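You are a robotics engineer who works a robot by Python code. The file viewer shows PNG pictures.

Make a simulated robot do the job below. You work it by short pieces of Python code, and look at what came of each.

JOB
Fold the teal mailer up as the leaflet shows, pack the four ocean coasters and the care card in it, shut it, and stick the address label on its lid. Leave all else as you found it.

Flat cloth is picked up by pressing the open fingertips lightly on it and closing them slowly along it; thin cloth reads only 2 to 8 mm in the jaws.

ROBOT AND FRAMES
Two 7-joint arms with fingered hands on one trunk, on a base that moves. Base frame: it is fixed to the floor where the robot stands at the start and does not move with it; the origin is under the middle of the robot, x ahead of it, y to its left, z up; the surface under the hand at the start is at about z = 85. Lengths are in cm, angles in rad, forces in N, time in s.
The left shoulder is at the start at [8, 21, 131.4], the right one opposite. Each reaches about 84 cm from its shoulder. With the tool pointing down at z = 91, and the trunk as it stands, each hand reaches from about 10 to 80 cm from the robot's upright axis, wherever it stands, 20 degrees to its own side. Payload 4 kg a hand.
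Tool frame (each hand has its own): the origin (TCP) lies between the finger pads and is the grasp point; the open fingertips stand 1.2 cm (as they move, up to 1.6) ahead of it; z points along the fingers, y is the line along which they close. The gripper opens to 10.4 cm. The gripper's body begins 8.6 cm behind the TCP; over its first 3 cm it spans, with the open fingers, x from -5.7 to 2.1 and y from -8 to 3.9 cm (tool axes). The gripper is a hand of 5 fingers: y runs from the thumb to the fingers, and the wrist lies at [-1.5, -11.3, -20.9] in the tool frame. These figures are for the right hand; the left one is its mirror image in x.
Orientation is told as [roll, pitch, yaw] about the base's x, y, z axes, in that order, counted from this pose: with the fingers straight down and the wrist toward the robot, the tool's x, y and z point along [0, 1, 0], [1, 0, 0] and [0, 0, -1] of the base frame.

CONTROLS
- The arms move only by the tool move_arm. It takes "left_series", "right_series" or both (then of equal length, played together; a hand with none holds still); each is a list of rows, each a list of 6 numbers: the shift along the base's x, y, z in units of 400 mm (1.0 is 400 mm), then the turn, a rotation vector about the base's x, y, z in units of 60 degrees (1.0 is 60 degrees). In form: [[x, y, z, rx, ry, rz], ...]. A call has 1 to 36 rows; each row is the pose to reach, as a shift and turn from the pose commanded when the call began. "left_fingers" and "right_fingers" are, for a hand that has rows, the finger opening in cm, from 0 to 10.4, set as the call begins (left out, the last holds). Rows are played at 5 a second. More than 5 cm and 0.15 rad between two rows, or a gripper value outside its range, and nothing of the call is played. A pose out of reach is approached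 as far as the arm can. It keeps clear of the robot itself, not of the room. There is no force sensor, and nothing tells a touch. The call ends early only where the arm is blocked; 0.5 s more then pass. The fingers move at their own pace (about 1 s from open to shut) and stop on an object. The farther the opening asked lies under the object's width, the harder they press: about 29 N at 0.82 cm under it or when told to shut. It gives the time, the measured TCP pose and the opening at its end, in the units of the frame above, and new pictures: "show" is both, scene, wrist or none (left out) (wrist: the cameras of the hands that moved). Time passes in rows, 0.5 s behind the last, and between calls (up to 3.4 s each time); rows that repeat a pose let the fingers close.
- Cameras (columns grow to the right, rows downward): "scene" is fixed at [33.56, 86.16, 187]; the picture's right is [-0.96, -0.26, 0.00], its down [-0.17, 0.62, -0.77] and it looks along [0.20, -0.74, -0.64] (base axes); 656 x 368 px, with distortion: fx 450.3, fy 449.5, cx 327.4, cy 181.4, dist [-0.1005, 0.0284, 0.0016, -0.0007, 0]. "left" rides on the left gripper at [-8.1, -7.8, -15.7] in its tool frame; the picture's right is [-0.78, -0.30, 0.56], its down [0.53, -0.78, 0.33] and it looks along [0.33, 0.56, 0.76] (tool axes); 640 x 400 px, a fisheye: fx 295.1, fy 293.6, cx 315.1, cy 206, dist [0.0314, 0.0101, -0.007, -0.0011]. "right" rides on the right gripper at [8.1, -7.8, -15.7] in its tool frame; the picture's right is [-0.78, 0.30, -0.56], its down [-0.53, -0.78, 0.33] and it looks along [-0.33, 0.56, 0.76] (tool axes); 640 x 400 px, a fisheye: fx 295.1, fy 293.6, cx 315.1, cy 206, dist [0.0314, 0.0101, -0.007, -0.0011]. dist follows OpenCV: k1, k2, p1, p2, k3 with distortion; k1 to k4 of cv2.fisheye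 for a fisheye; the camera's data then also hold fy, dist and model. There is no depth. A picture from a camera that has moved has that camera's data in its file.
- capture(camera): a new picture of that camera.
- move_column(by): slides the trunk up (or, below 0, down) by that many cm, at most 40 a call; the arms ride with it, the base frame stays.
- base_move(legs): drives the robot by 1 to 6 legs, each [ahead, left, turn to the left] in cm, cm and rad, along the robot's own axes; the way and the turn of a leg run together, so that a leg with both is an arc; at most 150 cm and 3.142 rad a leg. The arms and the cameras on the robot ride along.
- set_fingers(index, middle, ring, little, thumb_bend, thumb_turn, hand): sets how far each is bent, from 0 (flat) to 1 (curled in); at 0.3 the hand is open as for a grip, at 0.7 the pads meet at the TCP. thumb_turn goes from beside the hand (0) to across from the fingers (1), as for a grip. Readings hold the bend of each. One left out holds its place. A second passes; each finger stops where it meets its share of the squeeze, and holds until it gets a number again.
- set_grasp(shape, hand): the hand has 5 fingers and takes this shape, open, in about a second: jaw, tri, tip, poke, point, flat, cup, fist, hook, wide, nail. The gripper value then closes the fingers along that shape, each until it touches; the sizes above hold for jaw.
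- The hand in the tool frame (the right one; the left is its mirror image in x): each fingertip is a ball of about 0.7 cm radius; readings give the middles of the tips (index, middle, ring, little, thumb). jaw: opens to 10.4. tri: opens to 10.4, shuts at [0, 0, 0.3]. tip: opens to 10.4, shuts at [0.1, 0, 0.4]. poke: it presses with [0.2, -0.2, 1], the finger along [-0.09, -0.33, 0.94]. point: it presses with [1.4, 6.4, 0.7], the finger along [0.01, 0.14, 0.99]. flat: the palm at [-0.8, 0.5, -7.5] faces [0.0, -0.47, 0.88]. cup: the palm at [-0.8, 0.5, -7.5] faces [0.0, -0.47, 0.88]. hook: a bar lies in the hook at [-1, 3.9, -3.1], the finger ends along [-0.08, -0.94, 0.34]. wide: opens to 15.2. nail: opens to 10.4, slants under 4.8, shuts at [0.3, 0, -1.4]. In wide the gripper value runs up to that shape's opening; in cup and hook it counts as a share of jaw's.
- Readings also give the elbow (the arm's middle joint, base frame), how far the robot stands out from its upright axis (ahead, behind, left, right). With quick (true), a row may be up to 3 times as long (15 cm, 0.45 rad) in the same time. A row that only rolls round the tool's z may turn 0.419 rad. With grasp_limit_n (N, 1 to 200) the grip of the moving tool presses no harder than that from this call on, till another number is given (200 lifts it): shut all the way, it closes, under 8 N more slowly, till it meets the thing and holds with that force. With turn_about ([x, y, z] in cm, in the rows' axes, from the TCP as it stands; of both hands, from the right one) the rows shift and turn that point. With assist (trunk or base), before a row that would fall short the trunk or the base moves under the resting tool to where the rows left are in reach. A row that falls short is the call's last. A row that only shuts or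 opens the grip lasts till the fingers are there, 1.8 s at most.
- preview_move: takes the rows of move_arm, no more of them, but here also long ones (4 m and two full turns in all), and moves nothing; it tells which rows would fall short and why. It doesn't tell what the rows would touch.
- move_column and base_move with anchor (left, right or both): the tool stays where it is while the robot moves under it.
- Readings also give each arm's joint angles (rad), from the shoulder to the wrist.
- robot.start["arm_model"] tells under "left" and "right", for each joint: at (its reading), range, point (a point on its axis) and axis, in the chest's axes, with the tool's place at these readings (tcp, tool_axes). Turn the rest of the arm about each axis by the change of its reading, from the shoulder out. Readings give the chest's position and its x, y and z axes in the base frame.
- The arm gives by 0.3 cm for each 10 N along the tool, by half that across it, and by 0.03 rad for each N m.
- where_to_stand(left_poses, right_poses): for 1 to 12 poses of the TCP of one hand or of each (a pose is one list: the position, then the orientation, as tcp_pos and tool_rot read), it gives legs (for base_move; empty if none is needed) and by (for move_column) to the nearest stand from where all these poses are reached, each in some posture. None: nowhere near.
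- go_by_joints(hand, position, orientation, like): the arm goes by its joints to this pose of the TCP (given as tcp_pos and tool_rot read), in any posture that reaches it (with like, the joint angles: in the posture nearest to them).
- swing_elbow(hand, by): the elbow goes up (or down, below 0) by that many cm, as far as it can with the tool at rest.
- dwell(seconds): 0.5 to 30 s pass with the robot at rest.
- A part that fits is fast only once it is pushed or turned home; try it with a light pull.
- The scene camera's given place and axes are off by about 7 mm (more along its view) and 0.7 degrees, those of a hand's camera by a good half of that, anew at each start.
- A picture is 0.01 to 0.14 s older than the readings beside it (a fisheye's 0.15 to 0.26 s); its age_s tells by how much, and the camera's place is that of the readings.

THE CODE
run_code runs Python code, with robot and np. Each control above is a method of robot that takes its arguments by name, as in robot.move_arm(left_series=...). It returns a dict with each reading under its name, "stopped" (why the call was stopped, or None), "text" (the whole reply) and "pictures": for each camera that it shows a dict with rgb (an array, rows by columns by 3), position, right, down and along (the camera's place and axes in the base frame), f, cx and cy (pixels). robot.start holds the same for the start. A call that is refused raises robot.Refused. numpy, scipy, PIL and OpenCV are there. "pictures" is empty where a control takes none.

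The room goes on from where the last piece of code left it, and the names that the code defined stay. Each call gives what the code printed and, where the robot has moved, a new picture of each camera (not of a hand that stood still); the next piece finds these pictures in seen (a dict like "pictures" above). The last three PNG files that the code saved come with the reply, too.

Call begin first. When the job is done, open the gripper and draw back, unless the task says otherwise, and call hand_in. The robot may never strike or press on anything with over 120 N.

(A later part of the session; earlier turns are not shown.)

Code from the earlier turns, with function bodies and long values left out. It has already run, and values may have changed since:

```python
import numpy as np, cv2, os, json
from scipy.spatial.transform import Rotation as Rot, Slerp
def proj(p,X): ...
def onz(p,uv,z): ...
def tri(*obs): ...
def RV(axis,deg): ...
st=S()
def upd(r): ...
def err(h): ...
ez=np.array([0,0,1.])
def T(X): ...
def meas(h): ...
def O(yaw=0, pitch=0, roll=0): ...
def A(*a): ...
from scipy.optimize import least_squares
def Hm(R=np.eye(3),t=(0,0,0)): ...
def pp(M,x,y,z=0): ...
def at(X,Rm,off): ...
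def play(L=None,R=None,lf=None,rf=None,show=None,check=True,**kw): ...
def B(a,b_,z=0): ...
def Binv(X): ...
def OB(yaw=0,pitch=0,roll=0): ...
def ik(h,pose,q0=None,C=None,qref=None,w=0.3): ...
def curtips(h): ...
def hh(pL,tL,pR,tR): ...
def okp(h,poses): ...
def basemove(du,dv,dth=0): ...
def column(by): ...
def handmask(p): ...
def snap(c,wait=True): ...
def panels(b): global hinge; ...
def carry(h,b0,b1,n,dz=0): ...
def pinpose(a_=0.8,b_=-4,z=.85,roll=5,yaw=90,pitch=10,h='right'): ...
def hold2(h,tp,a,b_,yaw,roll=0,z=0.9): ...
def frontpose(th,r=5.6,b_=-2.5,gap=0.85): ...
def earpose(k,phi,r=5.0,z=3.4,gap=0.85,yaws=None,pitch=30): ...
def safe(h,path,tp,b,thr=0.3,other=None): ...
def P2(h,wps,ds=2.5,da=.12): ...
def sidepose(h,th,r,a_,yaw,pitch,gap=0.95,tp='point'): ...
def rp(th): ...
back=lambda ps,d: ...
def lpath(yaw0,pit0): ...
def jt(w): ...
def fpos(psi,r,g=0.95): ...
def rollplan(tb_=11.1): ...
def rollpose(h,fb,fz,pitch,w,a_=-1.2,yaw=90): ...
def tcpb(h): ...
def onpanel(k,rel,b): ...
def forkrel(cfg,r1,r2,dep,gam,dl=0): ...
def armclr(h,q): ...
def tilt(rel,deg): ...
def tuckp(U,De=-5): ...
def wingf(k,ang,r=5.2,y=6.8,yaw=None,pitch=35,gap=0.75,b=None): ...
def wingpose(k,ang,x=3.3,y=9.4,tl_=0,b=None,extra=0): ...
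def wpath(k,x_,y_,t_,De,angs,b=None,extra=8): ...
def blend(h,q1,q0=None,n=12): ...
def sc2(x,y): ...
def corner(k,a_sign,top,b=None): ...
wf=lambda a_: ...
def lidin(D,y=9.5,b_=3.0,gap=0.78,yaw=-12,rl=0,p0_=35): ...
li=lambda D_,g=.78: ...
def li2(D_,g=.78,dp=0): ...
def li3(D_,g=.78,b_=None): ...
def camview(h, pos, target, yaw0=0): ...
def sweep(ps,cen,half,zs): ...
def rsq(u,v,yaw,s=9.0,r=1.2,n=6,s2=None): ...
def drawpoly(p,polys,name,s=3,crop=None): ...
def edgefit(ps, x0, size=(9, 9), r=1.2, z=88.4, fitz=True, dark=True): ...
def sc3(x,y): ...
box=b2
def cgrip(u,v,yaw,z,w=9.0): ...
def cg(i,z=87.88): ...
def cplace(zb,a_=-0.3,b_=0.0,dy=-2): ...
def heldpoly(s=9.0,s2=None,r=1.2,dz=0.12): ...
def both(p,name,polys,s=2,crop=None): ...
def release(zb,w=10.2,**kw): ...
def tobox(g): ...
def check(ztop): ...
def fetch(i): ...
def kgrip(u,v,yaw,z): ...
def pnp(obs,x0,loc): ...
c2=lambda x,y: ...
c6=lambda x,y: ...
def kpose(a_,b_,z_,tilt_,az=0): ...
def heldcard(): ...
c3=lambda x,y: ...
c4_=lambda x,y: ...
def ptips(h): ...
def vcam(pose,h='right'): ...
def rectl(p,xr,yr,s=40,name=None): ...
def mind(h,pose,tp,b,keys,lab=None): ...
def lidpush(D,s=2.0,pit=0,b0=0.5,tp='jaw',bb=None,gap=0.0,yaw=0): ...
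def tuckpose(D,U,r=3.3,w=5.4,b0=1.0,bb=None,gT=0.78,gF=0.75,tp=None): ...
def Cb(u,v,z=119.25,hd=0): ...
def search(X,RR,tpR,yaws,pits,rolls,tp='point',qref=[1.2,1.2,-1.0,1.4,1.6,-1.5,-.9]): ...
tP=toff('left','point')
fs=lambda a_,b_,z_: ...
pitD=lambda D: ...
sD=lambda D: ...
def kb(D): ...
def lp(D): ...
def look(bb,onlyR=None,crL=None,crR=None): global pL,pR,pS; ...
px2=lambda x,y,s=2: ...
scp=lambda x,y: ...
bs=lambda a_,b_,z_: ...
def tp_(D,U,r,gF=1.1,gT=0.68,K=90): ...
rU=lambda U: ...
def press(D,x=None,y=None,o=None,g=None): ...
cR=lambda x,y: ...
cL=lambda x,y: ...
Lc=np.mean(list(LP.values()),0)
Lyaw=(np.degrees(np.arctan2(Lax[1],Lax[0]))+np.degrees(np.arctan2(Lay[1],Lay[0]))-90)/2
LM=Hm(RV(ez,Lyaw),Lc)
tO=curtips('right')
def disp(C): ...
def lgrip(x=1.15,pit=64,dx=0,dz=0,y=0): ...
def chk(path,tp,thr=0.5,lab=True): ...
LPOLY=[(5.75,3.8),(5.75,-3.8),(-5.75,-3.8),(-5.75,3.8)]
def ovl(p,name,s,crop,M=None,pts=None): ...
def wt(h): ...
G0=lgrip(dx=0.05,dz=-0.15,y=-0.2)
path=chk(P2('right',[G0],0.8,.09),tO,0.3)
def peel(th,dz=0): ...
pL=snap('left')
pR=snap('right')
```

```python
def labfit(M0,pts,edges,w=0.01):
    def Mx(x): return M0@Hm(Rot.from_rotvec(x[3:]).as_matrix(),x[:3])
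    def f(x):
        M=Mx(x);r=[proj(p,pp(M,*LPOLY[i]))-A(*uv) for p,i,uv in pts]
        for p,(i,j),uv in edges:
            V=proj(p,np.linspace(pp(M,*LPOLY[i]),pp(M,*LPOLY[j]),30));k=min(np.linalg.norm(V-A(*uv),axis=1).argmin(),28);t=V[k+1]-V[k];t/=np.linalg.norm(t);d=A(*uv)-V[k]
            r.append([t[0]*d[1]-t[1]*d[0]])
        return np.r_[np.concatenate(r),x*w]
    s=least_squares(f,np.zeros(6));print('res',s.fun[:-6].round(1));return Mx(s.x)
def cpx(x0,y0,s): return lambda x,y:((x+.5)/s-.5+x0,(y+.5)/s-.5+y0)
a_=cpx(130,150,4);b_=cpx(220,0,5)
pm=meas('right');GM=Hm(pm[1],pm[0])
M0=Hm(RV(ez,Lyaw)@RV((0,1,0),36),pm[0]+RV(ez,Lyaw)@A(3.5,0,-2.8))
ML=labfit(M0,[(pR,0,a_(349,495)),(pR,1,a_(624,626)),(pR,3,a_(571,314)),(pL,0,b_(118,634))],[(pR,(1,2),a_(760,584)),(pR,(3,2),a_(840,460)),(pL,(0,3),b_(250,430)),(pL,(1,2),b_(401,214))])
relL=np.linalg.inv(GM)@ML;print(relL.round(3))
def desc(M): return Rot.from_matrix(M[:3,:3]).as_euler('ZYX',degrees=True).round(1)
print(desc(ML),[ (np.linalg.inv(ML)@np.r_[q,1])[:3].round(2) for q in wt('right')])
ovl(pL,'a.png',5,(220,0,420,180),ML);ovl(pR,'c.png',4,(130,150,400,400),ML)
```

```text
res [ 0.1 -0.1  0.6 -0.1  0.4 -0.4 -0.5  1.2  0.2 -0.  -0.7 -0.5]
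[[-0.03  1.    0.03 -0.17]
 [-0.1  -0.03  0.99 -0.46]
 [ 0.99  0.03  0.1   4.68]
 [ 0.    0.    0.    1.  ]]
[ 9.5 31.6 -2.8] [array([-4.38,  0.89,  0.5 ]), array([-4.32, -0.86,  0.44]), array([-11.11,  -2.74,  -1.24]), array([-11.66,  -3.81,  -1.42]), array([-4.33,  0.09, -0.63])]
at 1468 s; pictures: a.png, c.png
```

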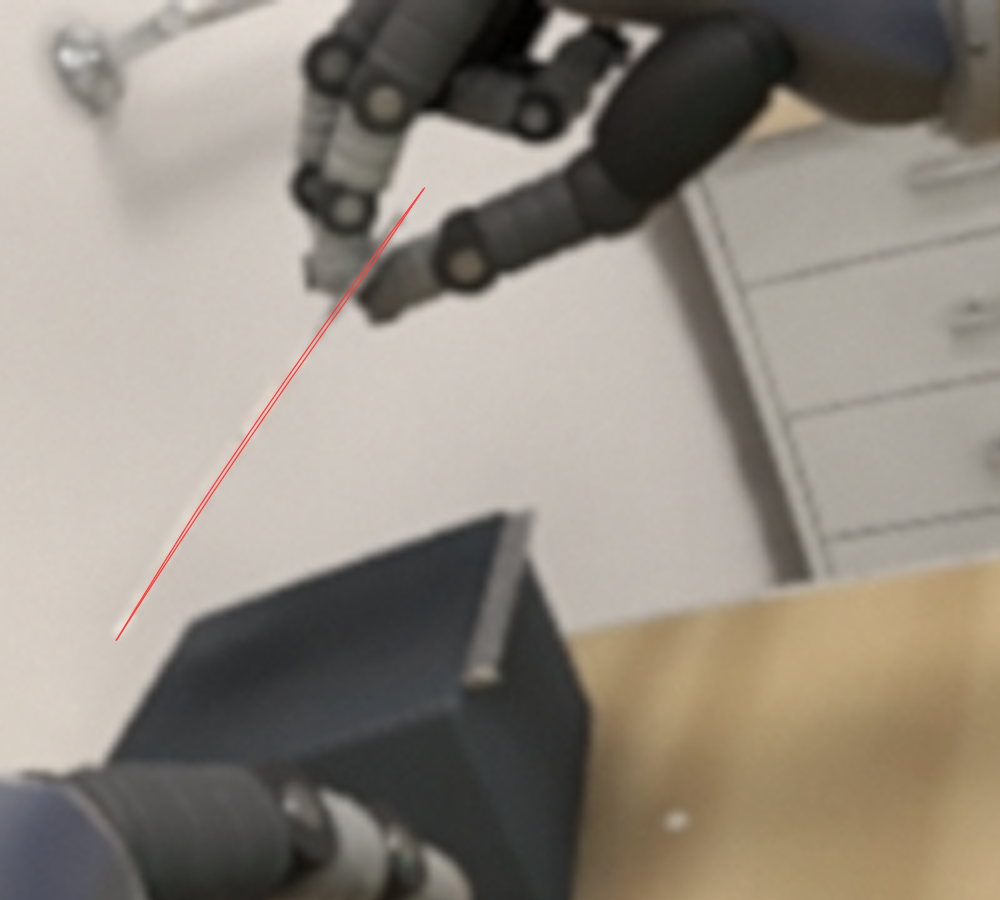

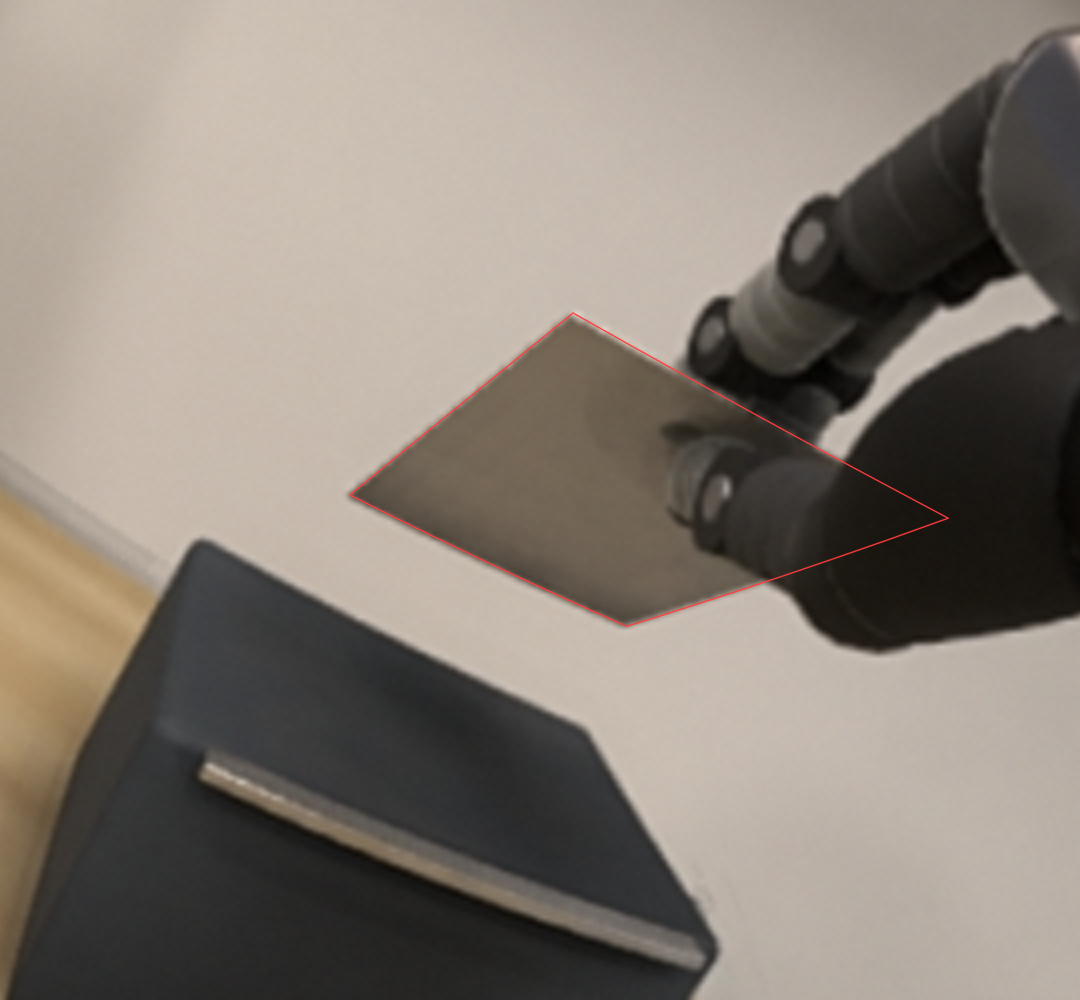

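```python
c=st.cmd['right']
pathL=safe('left',P2('left',[(A(60,-16,105),O(-58,12,-8)),(A(58,-8,110),O(-52,8))],3),'point',box,2.0)
pathR=P2('right',[(c[0]+A(-2,0,5),c[1])],1.0)
play(L=pathL,R=pathR)
ZL=7.38
def labpose(tilt,a0=5.85,b0=-2.0,dz=0,az=0):
    R_=RV(ez,box['yaw']+az)@RV((0,1,0),tilt);return Hm(R_,B(a0,b0,ZL+dz)-R_@A(5.75,0,0))
def handfor(M): G=M@np.linalg.inv(relL);return (G[:3,3],G[:3,:3])
for base in [(-2,22),(-5,24),(0,18)]:
    C_=Cb(*base,119.25);print(base)
    H=handfor(labpose(33))
    for ps in (H,(H[0]+A(1,0,-3.5),H[1]),(H[0]+A(-3,0,-3.5),H[1])):
        q,e,Pj=ik('right',ps,C=C_,qref=st.r['right_joint angles']);print('  R',q.round(2),round(e,2),Pj[3].round(0),Pj[5].round(0))
    for yw,pt in ((-50,10),(-65,15)):
        ps=at(B(5.0,-2,8.3),OB(yw,pt),tP);q,e,Pj=ik('left',ps,C=C_);print('  L',q.round(2),round(e,2),Pj[3].round(0),hh(ps,'point',H,curtips('right')))
```

```text
(-2, 22)
  R [ 1.02 -0.13 -1.14  1.87 -0.09 -0.08  0.01] 0.0 [ 2.  4. 90.] [30.  6. 99.]
  R [ 1.01 -0.12 -1.12  1.75 -0.1   0.04  0.03] 0.0 [ 2.  4. 90.] [31.  6. 95.]
  R [ 1.35  0.59 -2.13  1.86 -1.36 -0.78  1.85] 0.01 [  8. -17.  95.] [27.  6. 95.]
  L [ 0.25  1.12 -1.19  1.26  0.94 -0.94  0.11] 0.0 [ 31.  51. 106.] (3.6, 'palm', 'index_tip')
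  L [ 0.27  1.11 -1.13  1.09  1.33 -0.87 -0.48] 0.0 [ 31.  52. 105.] (4.7, 'index', 'index_tip')
(-5, 24)
  R [ 0.8   0.07 -0.97  1.79 -0.69 -0.13  0.78] 0.03 [ 2.  1. 89.] [30.  6. 99.]
  R [ 0.65  0.06 -0.81  1.67  1.16  0.07 -1.09] 0.1 [ 2.  2. 89.] [31.  6. 95.]
  R [ 0.42 -0.11 -0.52  1.79 -0.33  0.04  0.32] 0.04 [-2.  4. 90.] [27.  6. 95.]
  L [ 0.14  1.19 -1.19  1.07  1.01 -0.88  0.05] 0.0 [ 30.  51. 107.] (3.6, 'palm', 'index_tip')
  L [ 0.14  1.16 -1.08  0.89  1.4  -0.85 -0.58] 0.0 [ 29.  51. 107.] (4.7, 'index', 'index_tip')
(0, 18)
  R [ 1.05 -0.3  -1.22  1.89 -0.2  -0.04 -0.04] 0.0 [ 1.  4. 91.] [30.  6. 99.]
  R [ 1.05 -0.28 -1.19  1.77 -0.14  0.07 -0.08] 0.0 [ 2.  4. 91.] [31.  6. 95.]
  R [ 0.71 -0.38 -0.87  1.88 -0.2   0.11 -0.05] 0.0 [-2.  4. 92.] [27.  6. 95.]
  L [ 0.4   1.06 -1.2   1.41  0.94 -0.99  0.08] 0.0 [ 31.  51. 104.] (3.6, 'palm', 'index_tip')
  L [ 0.42  1.05 -1.15  1.24  1.32 -0.92 -0.49] 0.0 [ 30.  51. 104.] (4.7, 'index', 'index_tip')
at 1471 s; pictures: scene, right, left
```

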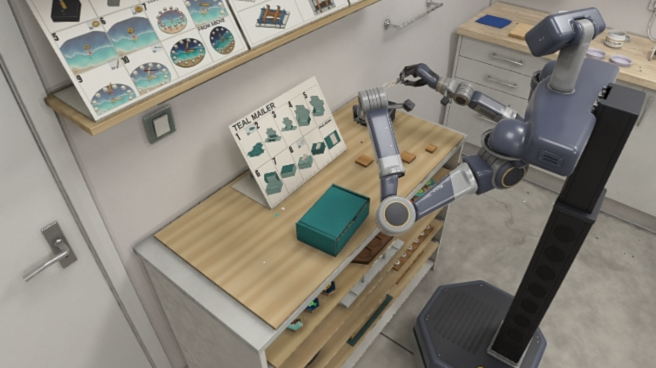

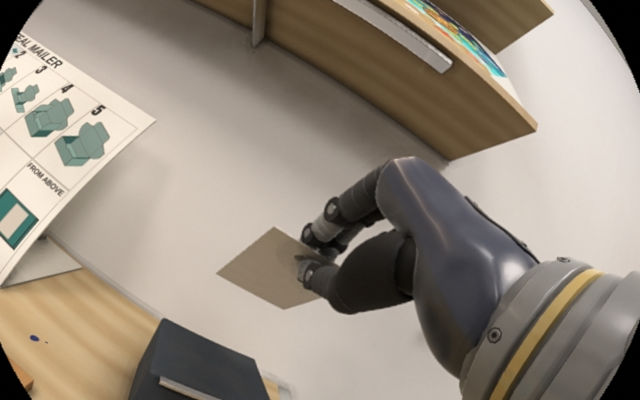

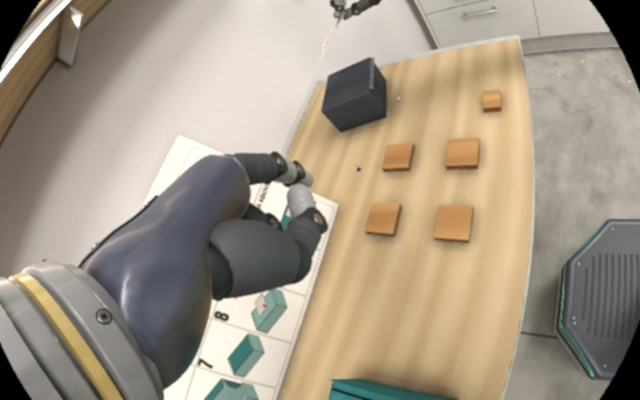

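```python
print(st.r['right_joint angles'],T(st.r['right_elbow']))
for base in [(-5,36,117,-8),(-6,38,116,-12),(-8,36,116,-8)]:
    C_=Cb(*base);print(base)
    H=handfor(labpose(33))
    for ps in (H,(H[0]+A(1,0,-3.5),H[1]),(H[0]+A(-3,0,-3.5),H[1])):
        q,e,Pj=ik('right',ps,C=C_,qref=st.r['right_joint angles'],w=1);print('  R',q.round(2),round(e,2),Pj[3].round(0),Pj[5].round(0))
    for yw,pt in ((-50,10),(-65,15)):
        ps=at(B(5.0,-2,8.3),OB(yw,pt),tP);q,e,Pj=ik('left',ps,C=C_);print('  L',q.round(2),round(e,2),Pj[3].round(0))
```

```text
[1.262, 0.639, -1.321, 1.819, 0.26, -0.166, 0.382] [ 20.97 -63.19  94.87]
(-5, 36, 117, -8)
  R [ 1.09  0.43 -1.26  1.71  0.15 -0.09  0.32] 0.02 [ 2.  2. 90.] [30.  6. 99.]
  R [ 1.06  0.4  -1.26  1.6   0.16  0.02  0.27] 0.02 [ 2.  3. 89.] [31.  6. 95.]
  R [ 1.41  0.38 -1.58  1.73  0.15  0.02  0.27] 0.02 [-2.  3. 89.] [27.  6. 95.]
  L [ 0.01  1.28 -1.19  0.95  0.91 -0.9   0.28] 0.0 [ 34.  54. 108.]
  L [ 0.05  1.24 -1.12  0.83  1.27 -0.78 -0.31] 0.0 [ 34.  55. 107.]
(-6, 38, 116, -12)
  R [ 0.91  0.53 -1.16  1.62  0.18 -0.09  0.36] 0.02 [ 2.  2. 90.] [30.  6. 99.]
  R [ 0.87  0.5  -1.15  1.51  0.2   0.02  0.3 ] 0.03 [ 2.  3. 89.] [31.  6. 95.]
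  R [ 1.14  0.45 -1.39  1.66  0.19  0.01  0.31] 0.01 [-2.  3. 89.] [27.  6. 95.]
  L [ 0.04  1.3  -1.19  0.93  0.91 -0.91  0.3 ] 0.0 [ 35.  54. 107.]
  L [ 0.09  1.26 -1.12  0.82  1.26 -0.79 -0.28] 0.0 [ 34.  55. 106.]
(-8, 36, 116, -8)
  R [ 0.88  0.49 -1.08  1.62  0.12 -0.11  0.36] 0.03 [ 2.  2. 89.] [30.  6. 99.]
  R [ 0.84  0.46 -1.06  1.51  0.16  0.    0.28] 0.04 [ 2.  3. 89.] [31.  6. 95.]
  R [ 1.13  0.4  -1.31  1.66  0.15 -0.01  0.28] 0.02 [-2.  3. 88.] [27.  6. 95.]
  L [-0.04  1.34 -1.19  0.78  1.03 -0.85  0.15] 0.0 [ 32.  52. 109.]
  L [-0.03  1.31 -1.07  0.63  1.38 -0.79 -0.48] 0.01 [ 31.  53. 107.]
at 1471 s; pictures: none, as the robot has not moved
```

```python
basemove(0,0,-12.5)
bp=T(A(*st.r['robot x, y, heading'][:2],0))
basemove(-6-bp[0],38-bp[1],0)
column(-2.5)
print(st.cmd['left'][0],st.cmd['right'][0],st.r['left_joint angles'],st.r['right_joint angles'],curtips('right'))
pL=snap('left');pR=snap('right');pS=snap('scene')
pm=meas('right');ovl(pR,'c.png',3,(100,130,420,400),Hm(pm[1],pm[0])@relL)
```

```text
base [  8.78 -25.08] -11.8
base [-5.69 38.24] -11.8
chest z 117.03
[ 45.63  44.69 107.53] [ 49.33   2.44 105.07] [0.929, 1.316, -0.935, 1.731, 1.562, -1.457, -0.209] [1.262, 0.635, -1.321, 1.819, 0.255, -0.166, 0.386] [[ 0.87  0.44  0.4 ]
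 [-0.75  0.39  0.23]
 [-2.61 -0.51 -6.57]
 [-3.67 -0.6  -7.16]
 [-0.05 -0.72  0.19]]
at 1479 s; pictures: scene, right, left, c.png
```

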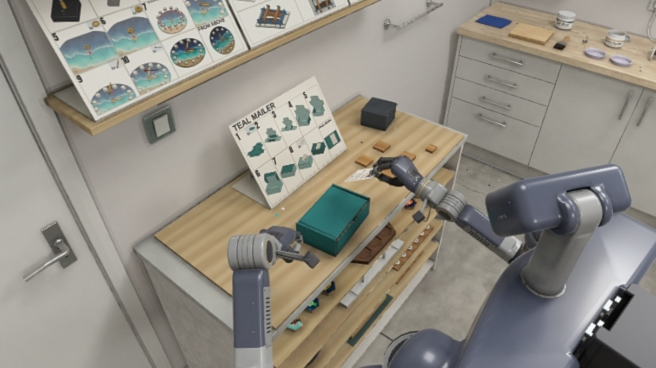

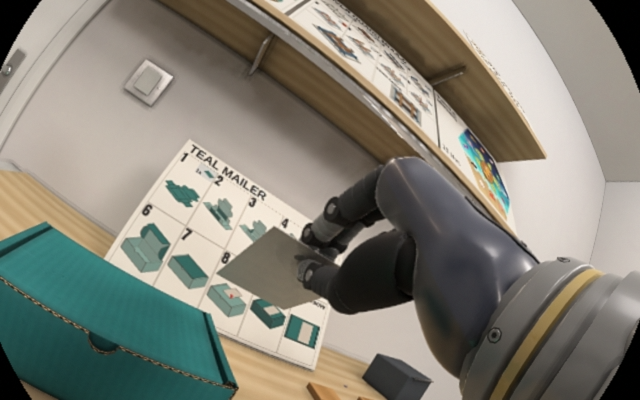

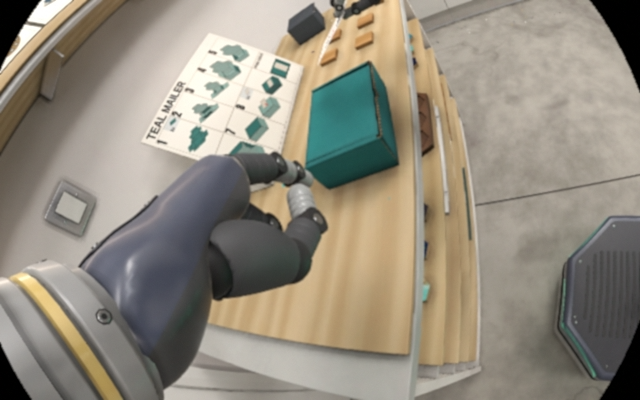

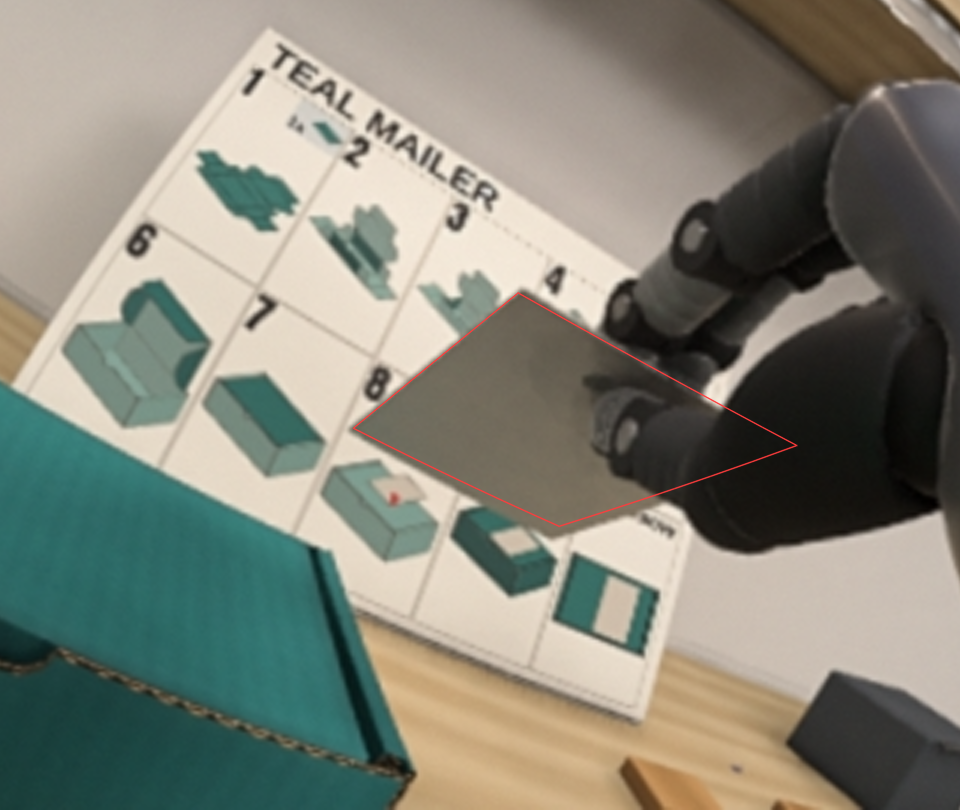

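```python
H=handfor(labpose(34,dz=2.5));c=st.cmd['right']
oP=OB(-58,10)
pathR=P2('right',[(H[0]+A(0,0,2),H[1]),H],1.5,.06)
pathL=P2('left',[at(B(4,16,17),oP,tP),at(B(7.5,5,13),oP,tP)],2.5)
safe('left',pathL,'point',box,1.5,other=(H,curtips('right')));safe('right',pathR,curtips('right'),box,1.5)
print(okp('left',pathL),okp('right',pathR))
play(L=pathL,R=pathR)
print(st.r['left_joint angles'],st.r['right_joint angles'],err('right'),err('left'))
pL=snap('left');pR=snap('right');pS=snap('scene')
ovl(pL,'a.png',4,(220,0,520,260));ovl(pR,'c.png',3,(0,130,400,400));ovl(pS,'b.png',6,(270,160,400,270))
```

```text
every row is in reach every row is in reach
[0.237, 1.33, -1.098, 0.993, 1.171, -0.995, -0.091] [0.941, 0.571, -1.178, 1.691, 0.187, -0.168, 0.394] (array([ 0.06, -0.25, -0.18]), array([0.11, 0.06, 0.1 ])) (array([ 0.18,  0.22, -0.12]), array([-0.01,  0.06, -0.09]))
at 1484 s; pictures: scene, right, left, a.png, c.png, b.png
```

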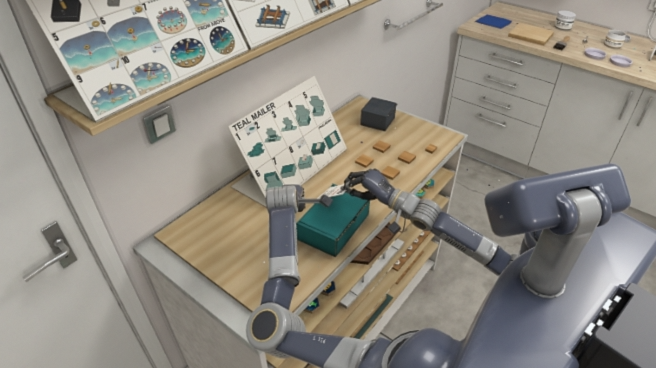

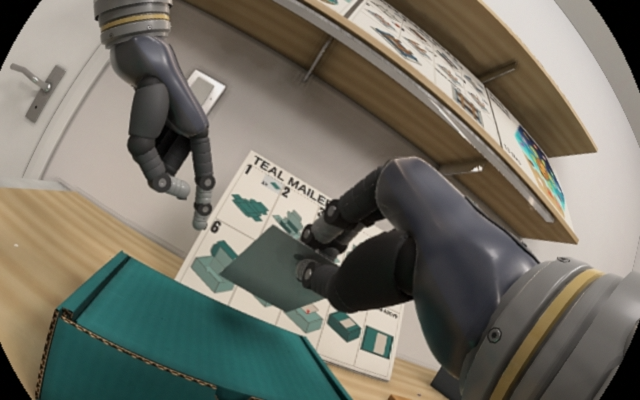

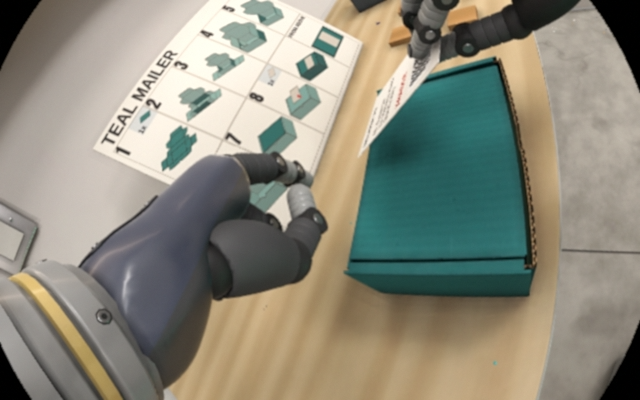

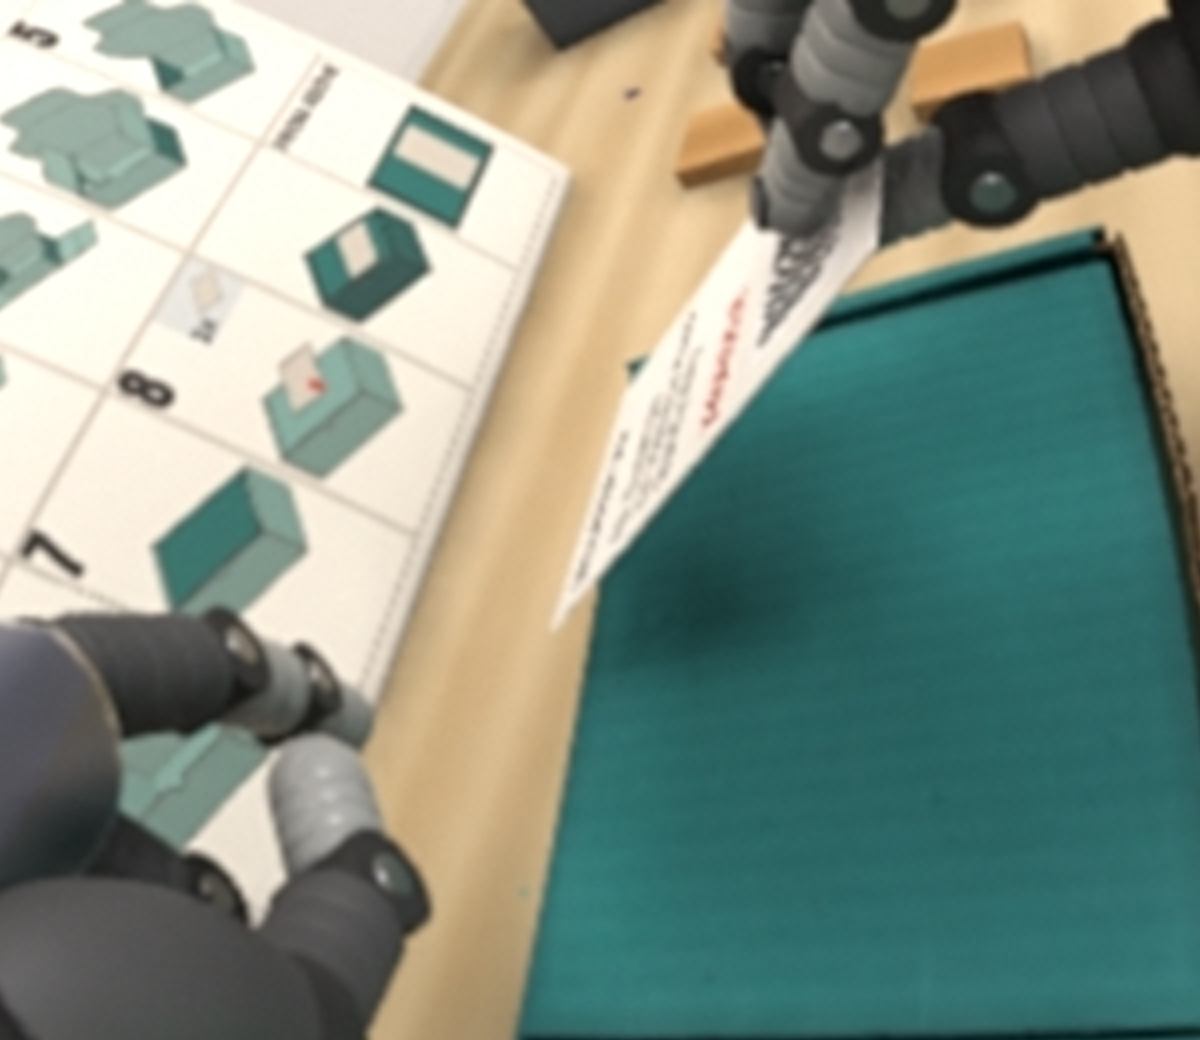

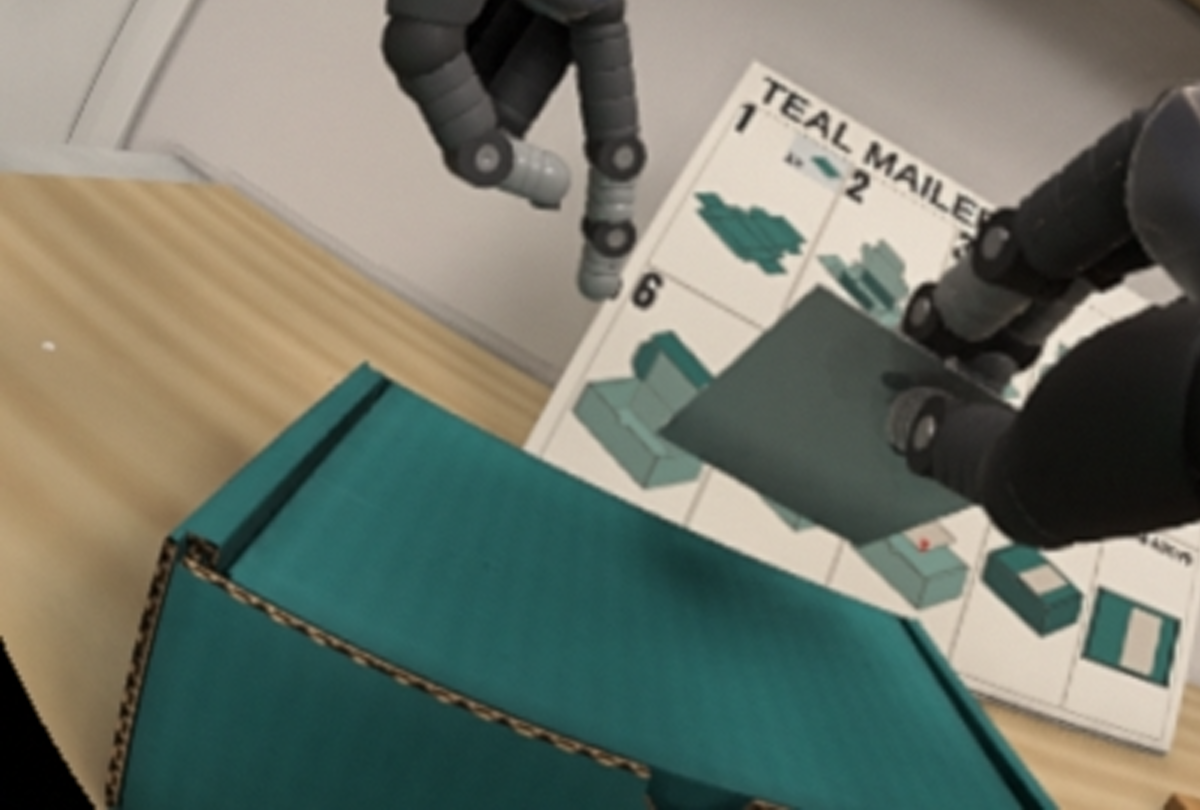

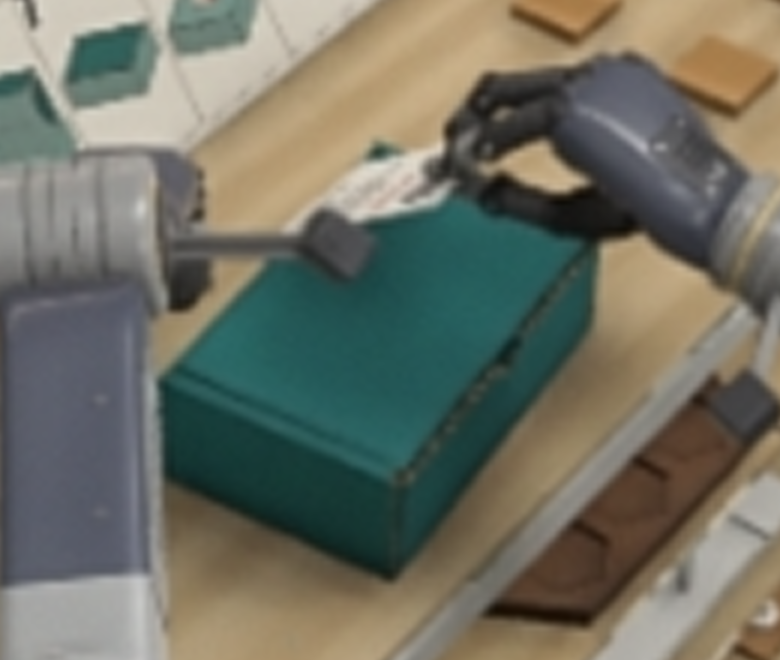

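```python
ovl(pL,'a.png',5,(335,225,555,310));ovl(pL,'b.png',6,(345,35,535,170))
```

```text
at 1484 s; pictures: a.png, b.png
```

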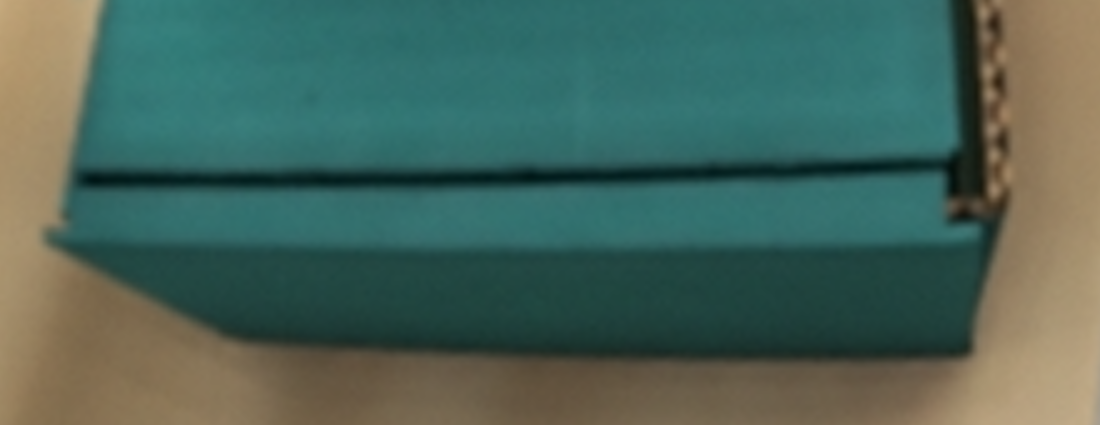

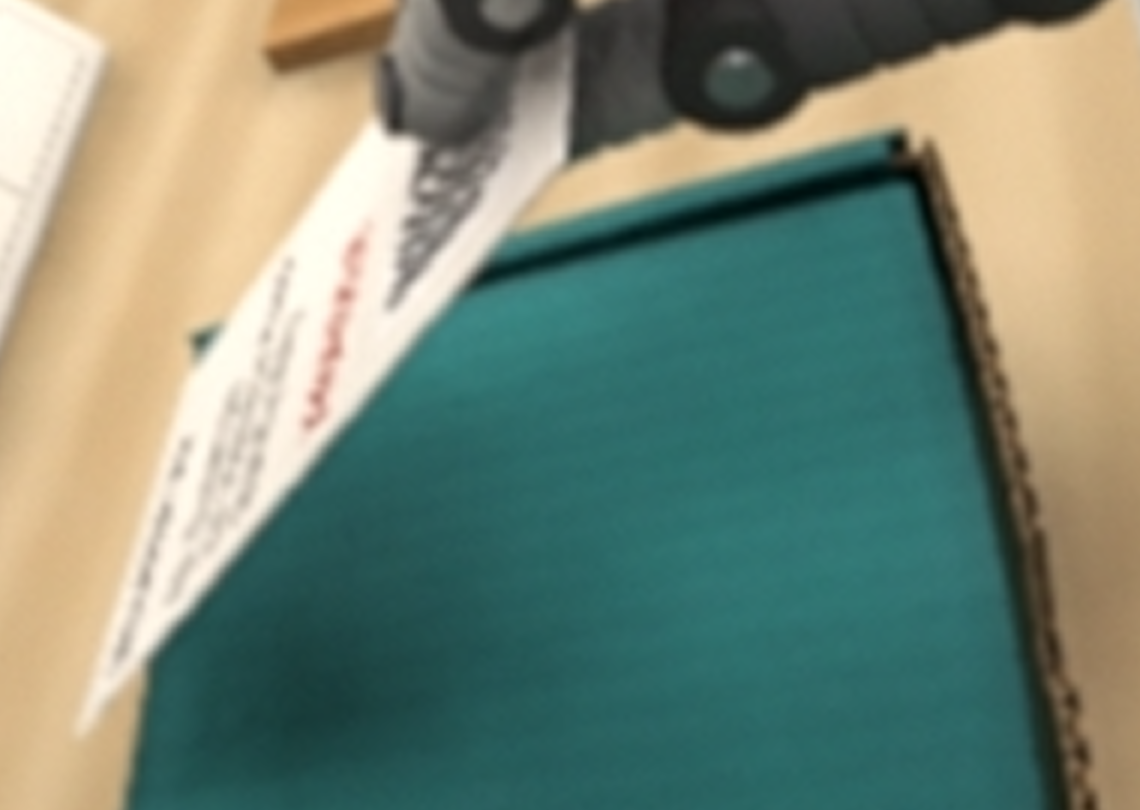

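```python
r3=cpx(0,130,3);l5=cpx(335,225,5);l6=cpx(345,35,6)
CC={'lid BL':[(pR,r3(390,383)),(pL,l5(74,170))],'lid FL':[(pR,r3(228,573)),(pL,l5(958,152))],'L top back':[(pR,r3(366,362)),(pL,l5(43,234))],'R top back':[(pR,r3(917,620)),(pL,l6(194,331))],'L top front':[(pR,r3(168,540)),(pL,l5(982,228))],
'lab BL':[(pR,r3(657,432)),(pL,l6(76,742))],'lab BR':[(pR,r3(858,547)),(pL,l6(186,392))],'lab FL':[(pR,r3(818,283)),(pL,l6(571,155))]}
for k,o in CC.items():
    X,e=tri(*o);print(k,Binv(X).round(2),e)
for z in (7.2,7.4):print('lid FR',Binv(onz(pL,l6(914,183),86.4+z)).round(2),'lid BR(R cam)',Binv(onz(pR,r3(903,620),86.4+z)).round(2))
pm=meas('right');GM=Hm(pm[1],pm[0])
ML=labfit(GM@relL,[(pR,0,r3(657,432)),(pR,1,r3(858,547)),(pR,3,r3(818,283)),(pL,0,l6(76,742)),(pL,1,l6(186,392)),(pL,3,l6(571,155))],[(pR,(1,2),r3(975,503)),(pL,(1,2),l6(375,120)),(pL,(3,2),l6(575,20))])
print(desc(ML),np.array([Binv(pp(ML,*q)) for q in LPOLY]).round(2))
print([(np.linalg.inv(ML)@np.r_[q,1])[:3].round(2) for q in wt('right')])
```

```text
lid BL [6.55 9.4  6.94] [0.06, 0.06]
lid FL [-6.56  9.16  6.84] [0.03, 0.03]
L top back [ 6.87 10.46  7.  ] [0.01, 0.01]
R top back [  6.97 -10.35   7.13] [0.01, 0.01]
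L top front [-6.88 10.24  7.02] [0.03, 0.03]
lab BL [5.82 1.52 9.77] [0.06, 0.06]
lab BR [ 5.45 -6.04  9.22] [0.09, 0.09]
lab FL [-3.6   1.7  16.43] [0.04, 0.04]
lid FR [-6.4  -8.86  7.2 ] lid BR(R cam) [ 6.21 -9.41  7.2 ]
lid FR [-6.4 -8.6  7.4] lid BR(R cam) [ 5.64 -9.08  7.4 ]
res [-1.3  0.  -0.6 -0.1  0.7 -0.2 -0.1 -0.2 -0.  -1.4 -0.4  0.6 -0.7  0.1 -0.3]
[ 4.7 35.4  4.4] [[ 5.8   1.58  9.77]
 [ 5.37 -6.    9.3 ]
 [-3.99 -5.89 15.97]
 [-3.57  1.69 16.44]]
[array([-4.18,  0.76,  0.43]), array([-4.34, -0.83,  0.5 ]), array([-10.89,  -3.06,  -1.11]), array([-11.42,  -4.15,  -1.21]), array([-4.3 , -0.  , -0.61])]
at 1484 s; pictures: none, as the robot has not moved
```

```python
relL=np.linalg.inv(GM)@ML;ZL=7.02
def Hc(M,e): H=handfor(M);return (H[0]-e,H[1])
e0=A(0.06,-0.25,-0.18)
H=Hc(labpose(36,5.7,-1.95,0.8,-0.4),e0)
print(Rot.from_matrix(H[1]@O(0,0).T).as_euler('ZYX',degrees=True))
play(R=P2('right',[H],0.5,.02));print(err('right'))
pL=snap('left');pR=snap('right');pm=meas('right');GM=Hm(pm[1],pm[0])
ovl(pL,'a.png',6,(345,35,535,190),GM@relL);ovl(pR,'c.png',5,(190,200,370,350),GM@relL)
```

```text
[ 10.47 -60.92  -2.01]
(array([-0.04, -0.02, -0.06]), array([0.08, 0.03, 0.07]))
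at 1487 s; pictures: scene, right, a.png, c.png
```

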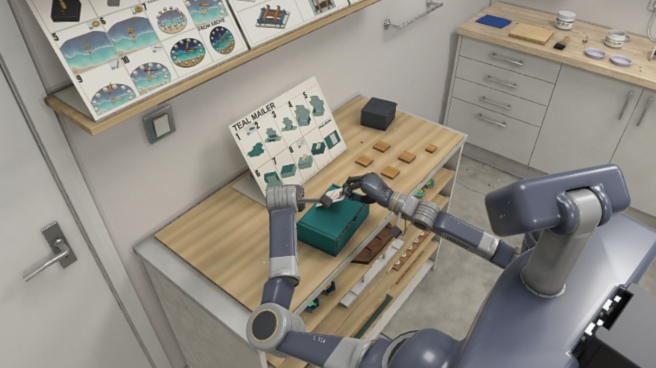

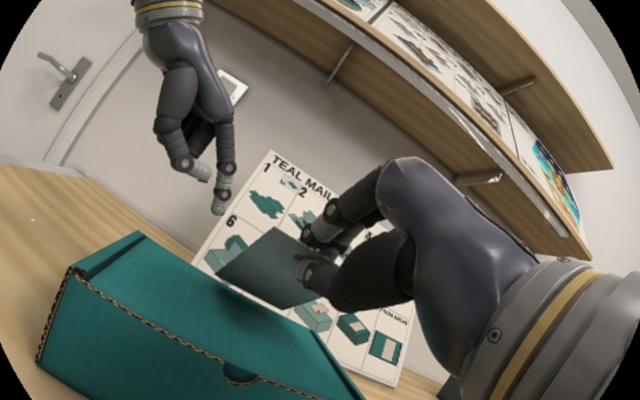

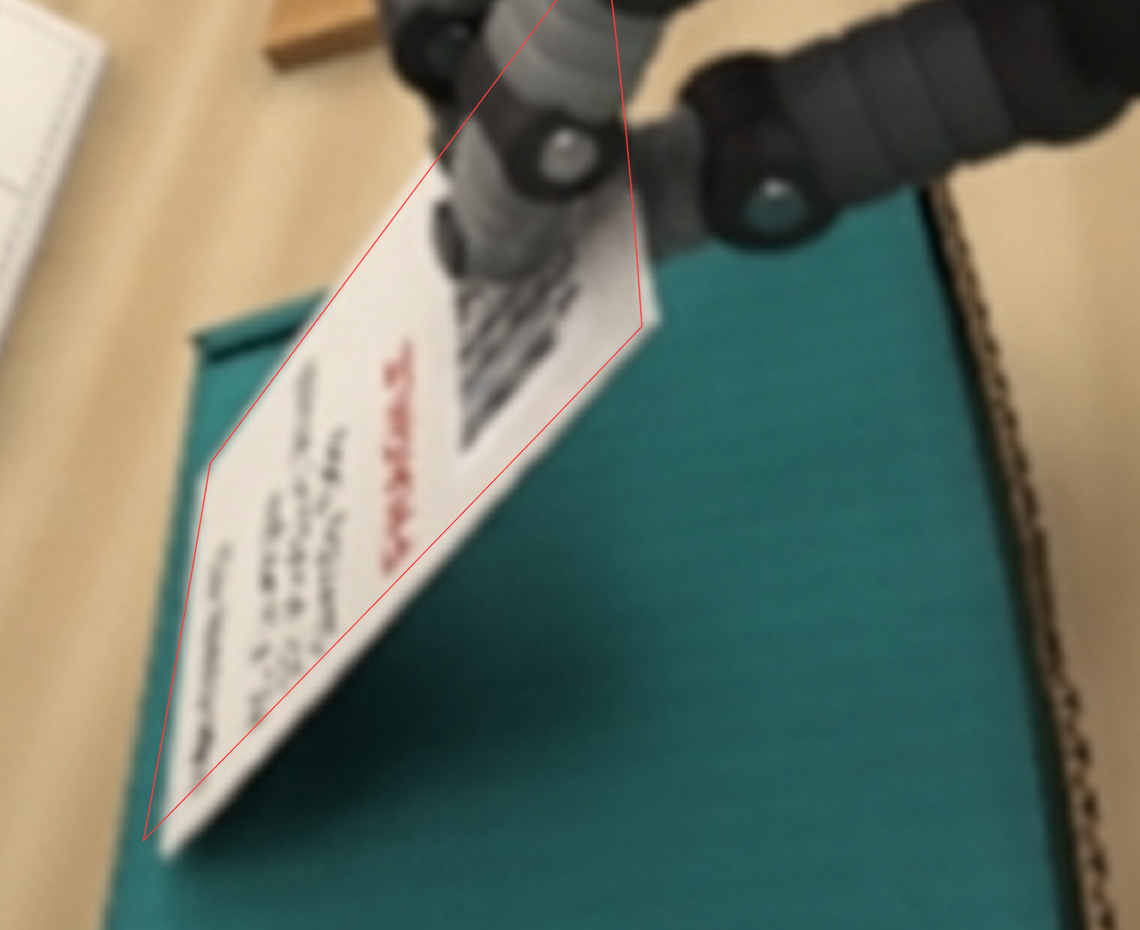

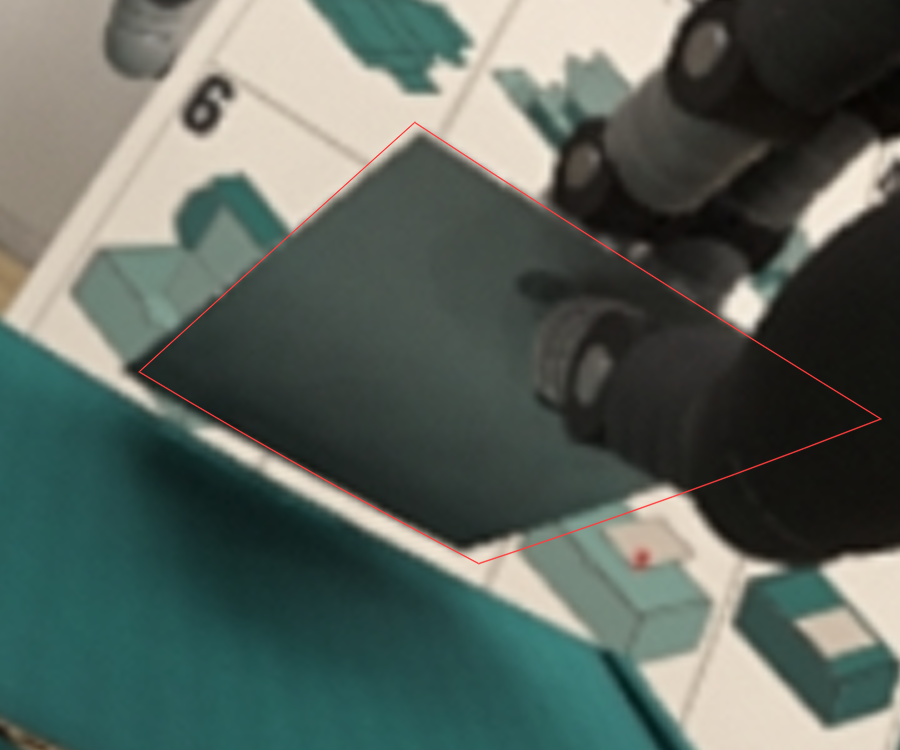

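```python
r5=cpx(190,200,5)
ML=labfit(GM@relL,[(pR,0,r5(122,369)),(pR,1,r5(464,548)),(pR,3,r5(422,132)),(pL,0,l6(163,863)),(pL,1,l6(199,472)),(pL,3,l6(661,321))],[(pR,(1,2),r5(660,485)),(pL,(1,2),l6(430,152)),(pL,(3,2),l6(640,200))])
print(desc(ML),np.array([Binv(pp(ML,*q)) for q in LPOLY]).round(2))
print([(np.linalg.inv(ML)@np.r_[q,1])[:3].round(2) for q in wt('right')]);print(curtips('right'))
relL=np.linalg.inv(GM)@ML
upd(robot.dwell(seconds=2));print(curtips('right'))
pL=snap('left');pR=snap('right');pm=meas('right');GM=Hm(pm[1],pm[0])
ovl(pL,'a.png',6,(345,35,535,190),GM@relL);ovl(pR,'c.png',5,(190,200,370,350),GM@relL)
```

```text
res [-0.3  0.5  0.1  0.4 -0.4 -0.4 -0.6 -0.6 -0.4  0.8  0.4 -0.3 -0.3  0.5 -0.2]
[ 7.5 36.5 -1.5] [[ 5.39  2.4   7.82]
 [ 5.78 -5.19  7.98]
 [-3.46 -5.53 14.81]
 [-3.85  2.06 14.65]]
[array([-4.2 ,  0.92,  0.47]), array([-4.08, -1.06,  0.49]), array([-10.96,  -2.76,  -1.34]), array([-11.52,  -3.82,  -1.5 ]), array([-4.24, -0.08, -0.66])]
[[ 1.    0.41  0.4 ]
 [-0.98  0.41  0.5 ]
 [-2.61 -0.51 -6.57]
 [-3.67 -0.6  -7.16]
 [ 0.   -0.71  0.2 ]]
[[ 1.    0.41  0.4 ]
 [-0.98  0.41  0.5 ]
 [-2.61 -0.51 -6.57]
 [-3.67 -0.6  -7.16]
 [ 0.   -0.71  0.2 ]]
at 1490 s; pictures: scene, a.png, c.png
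```

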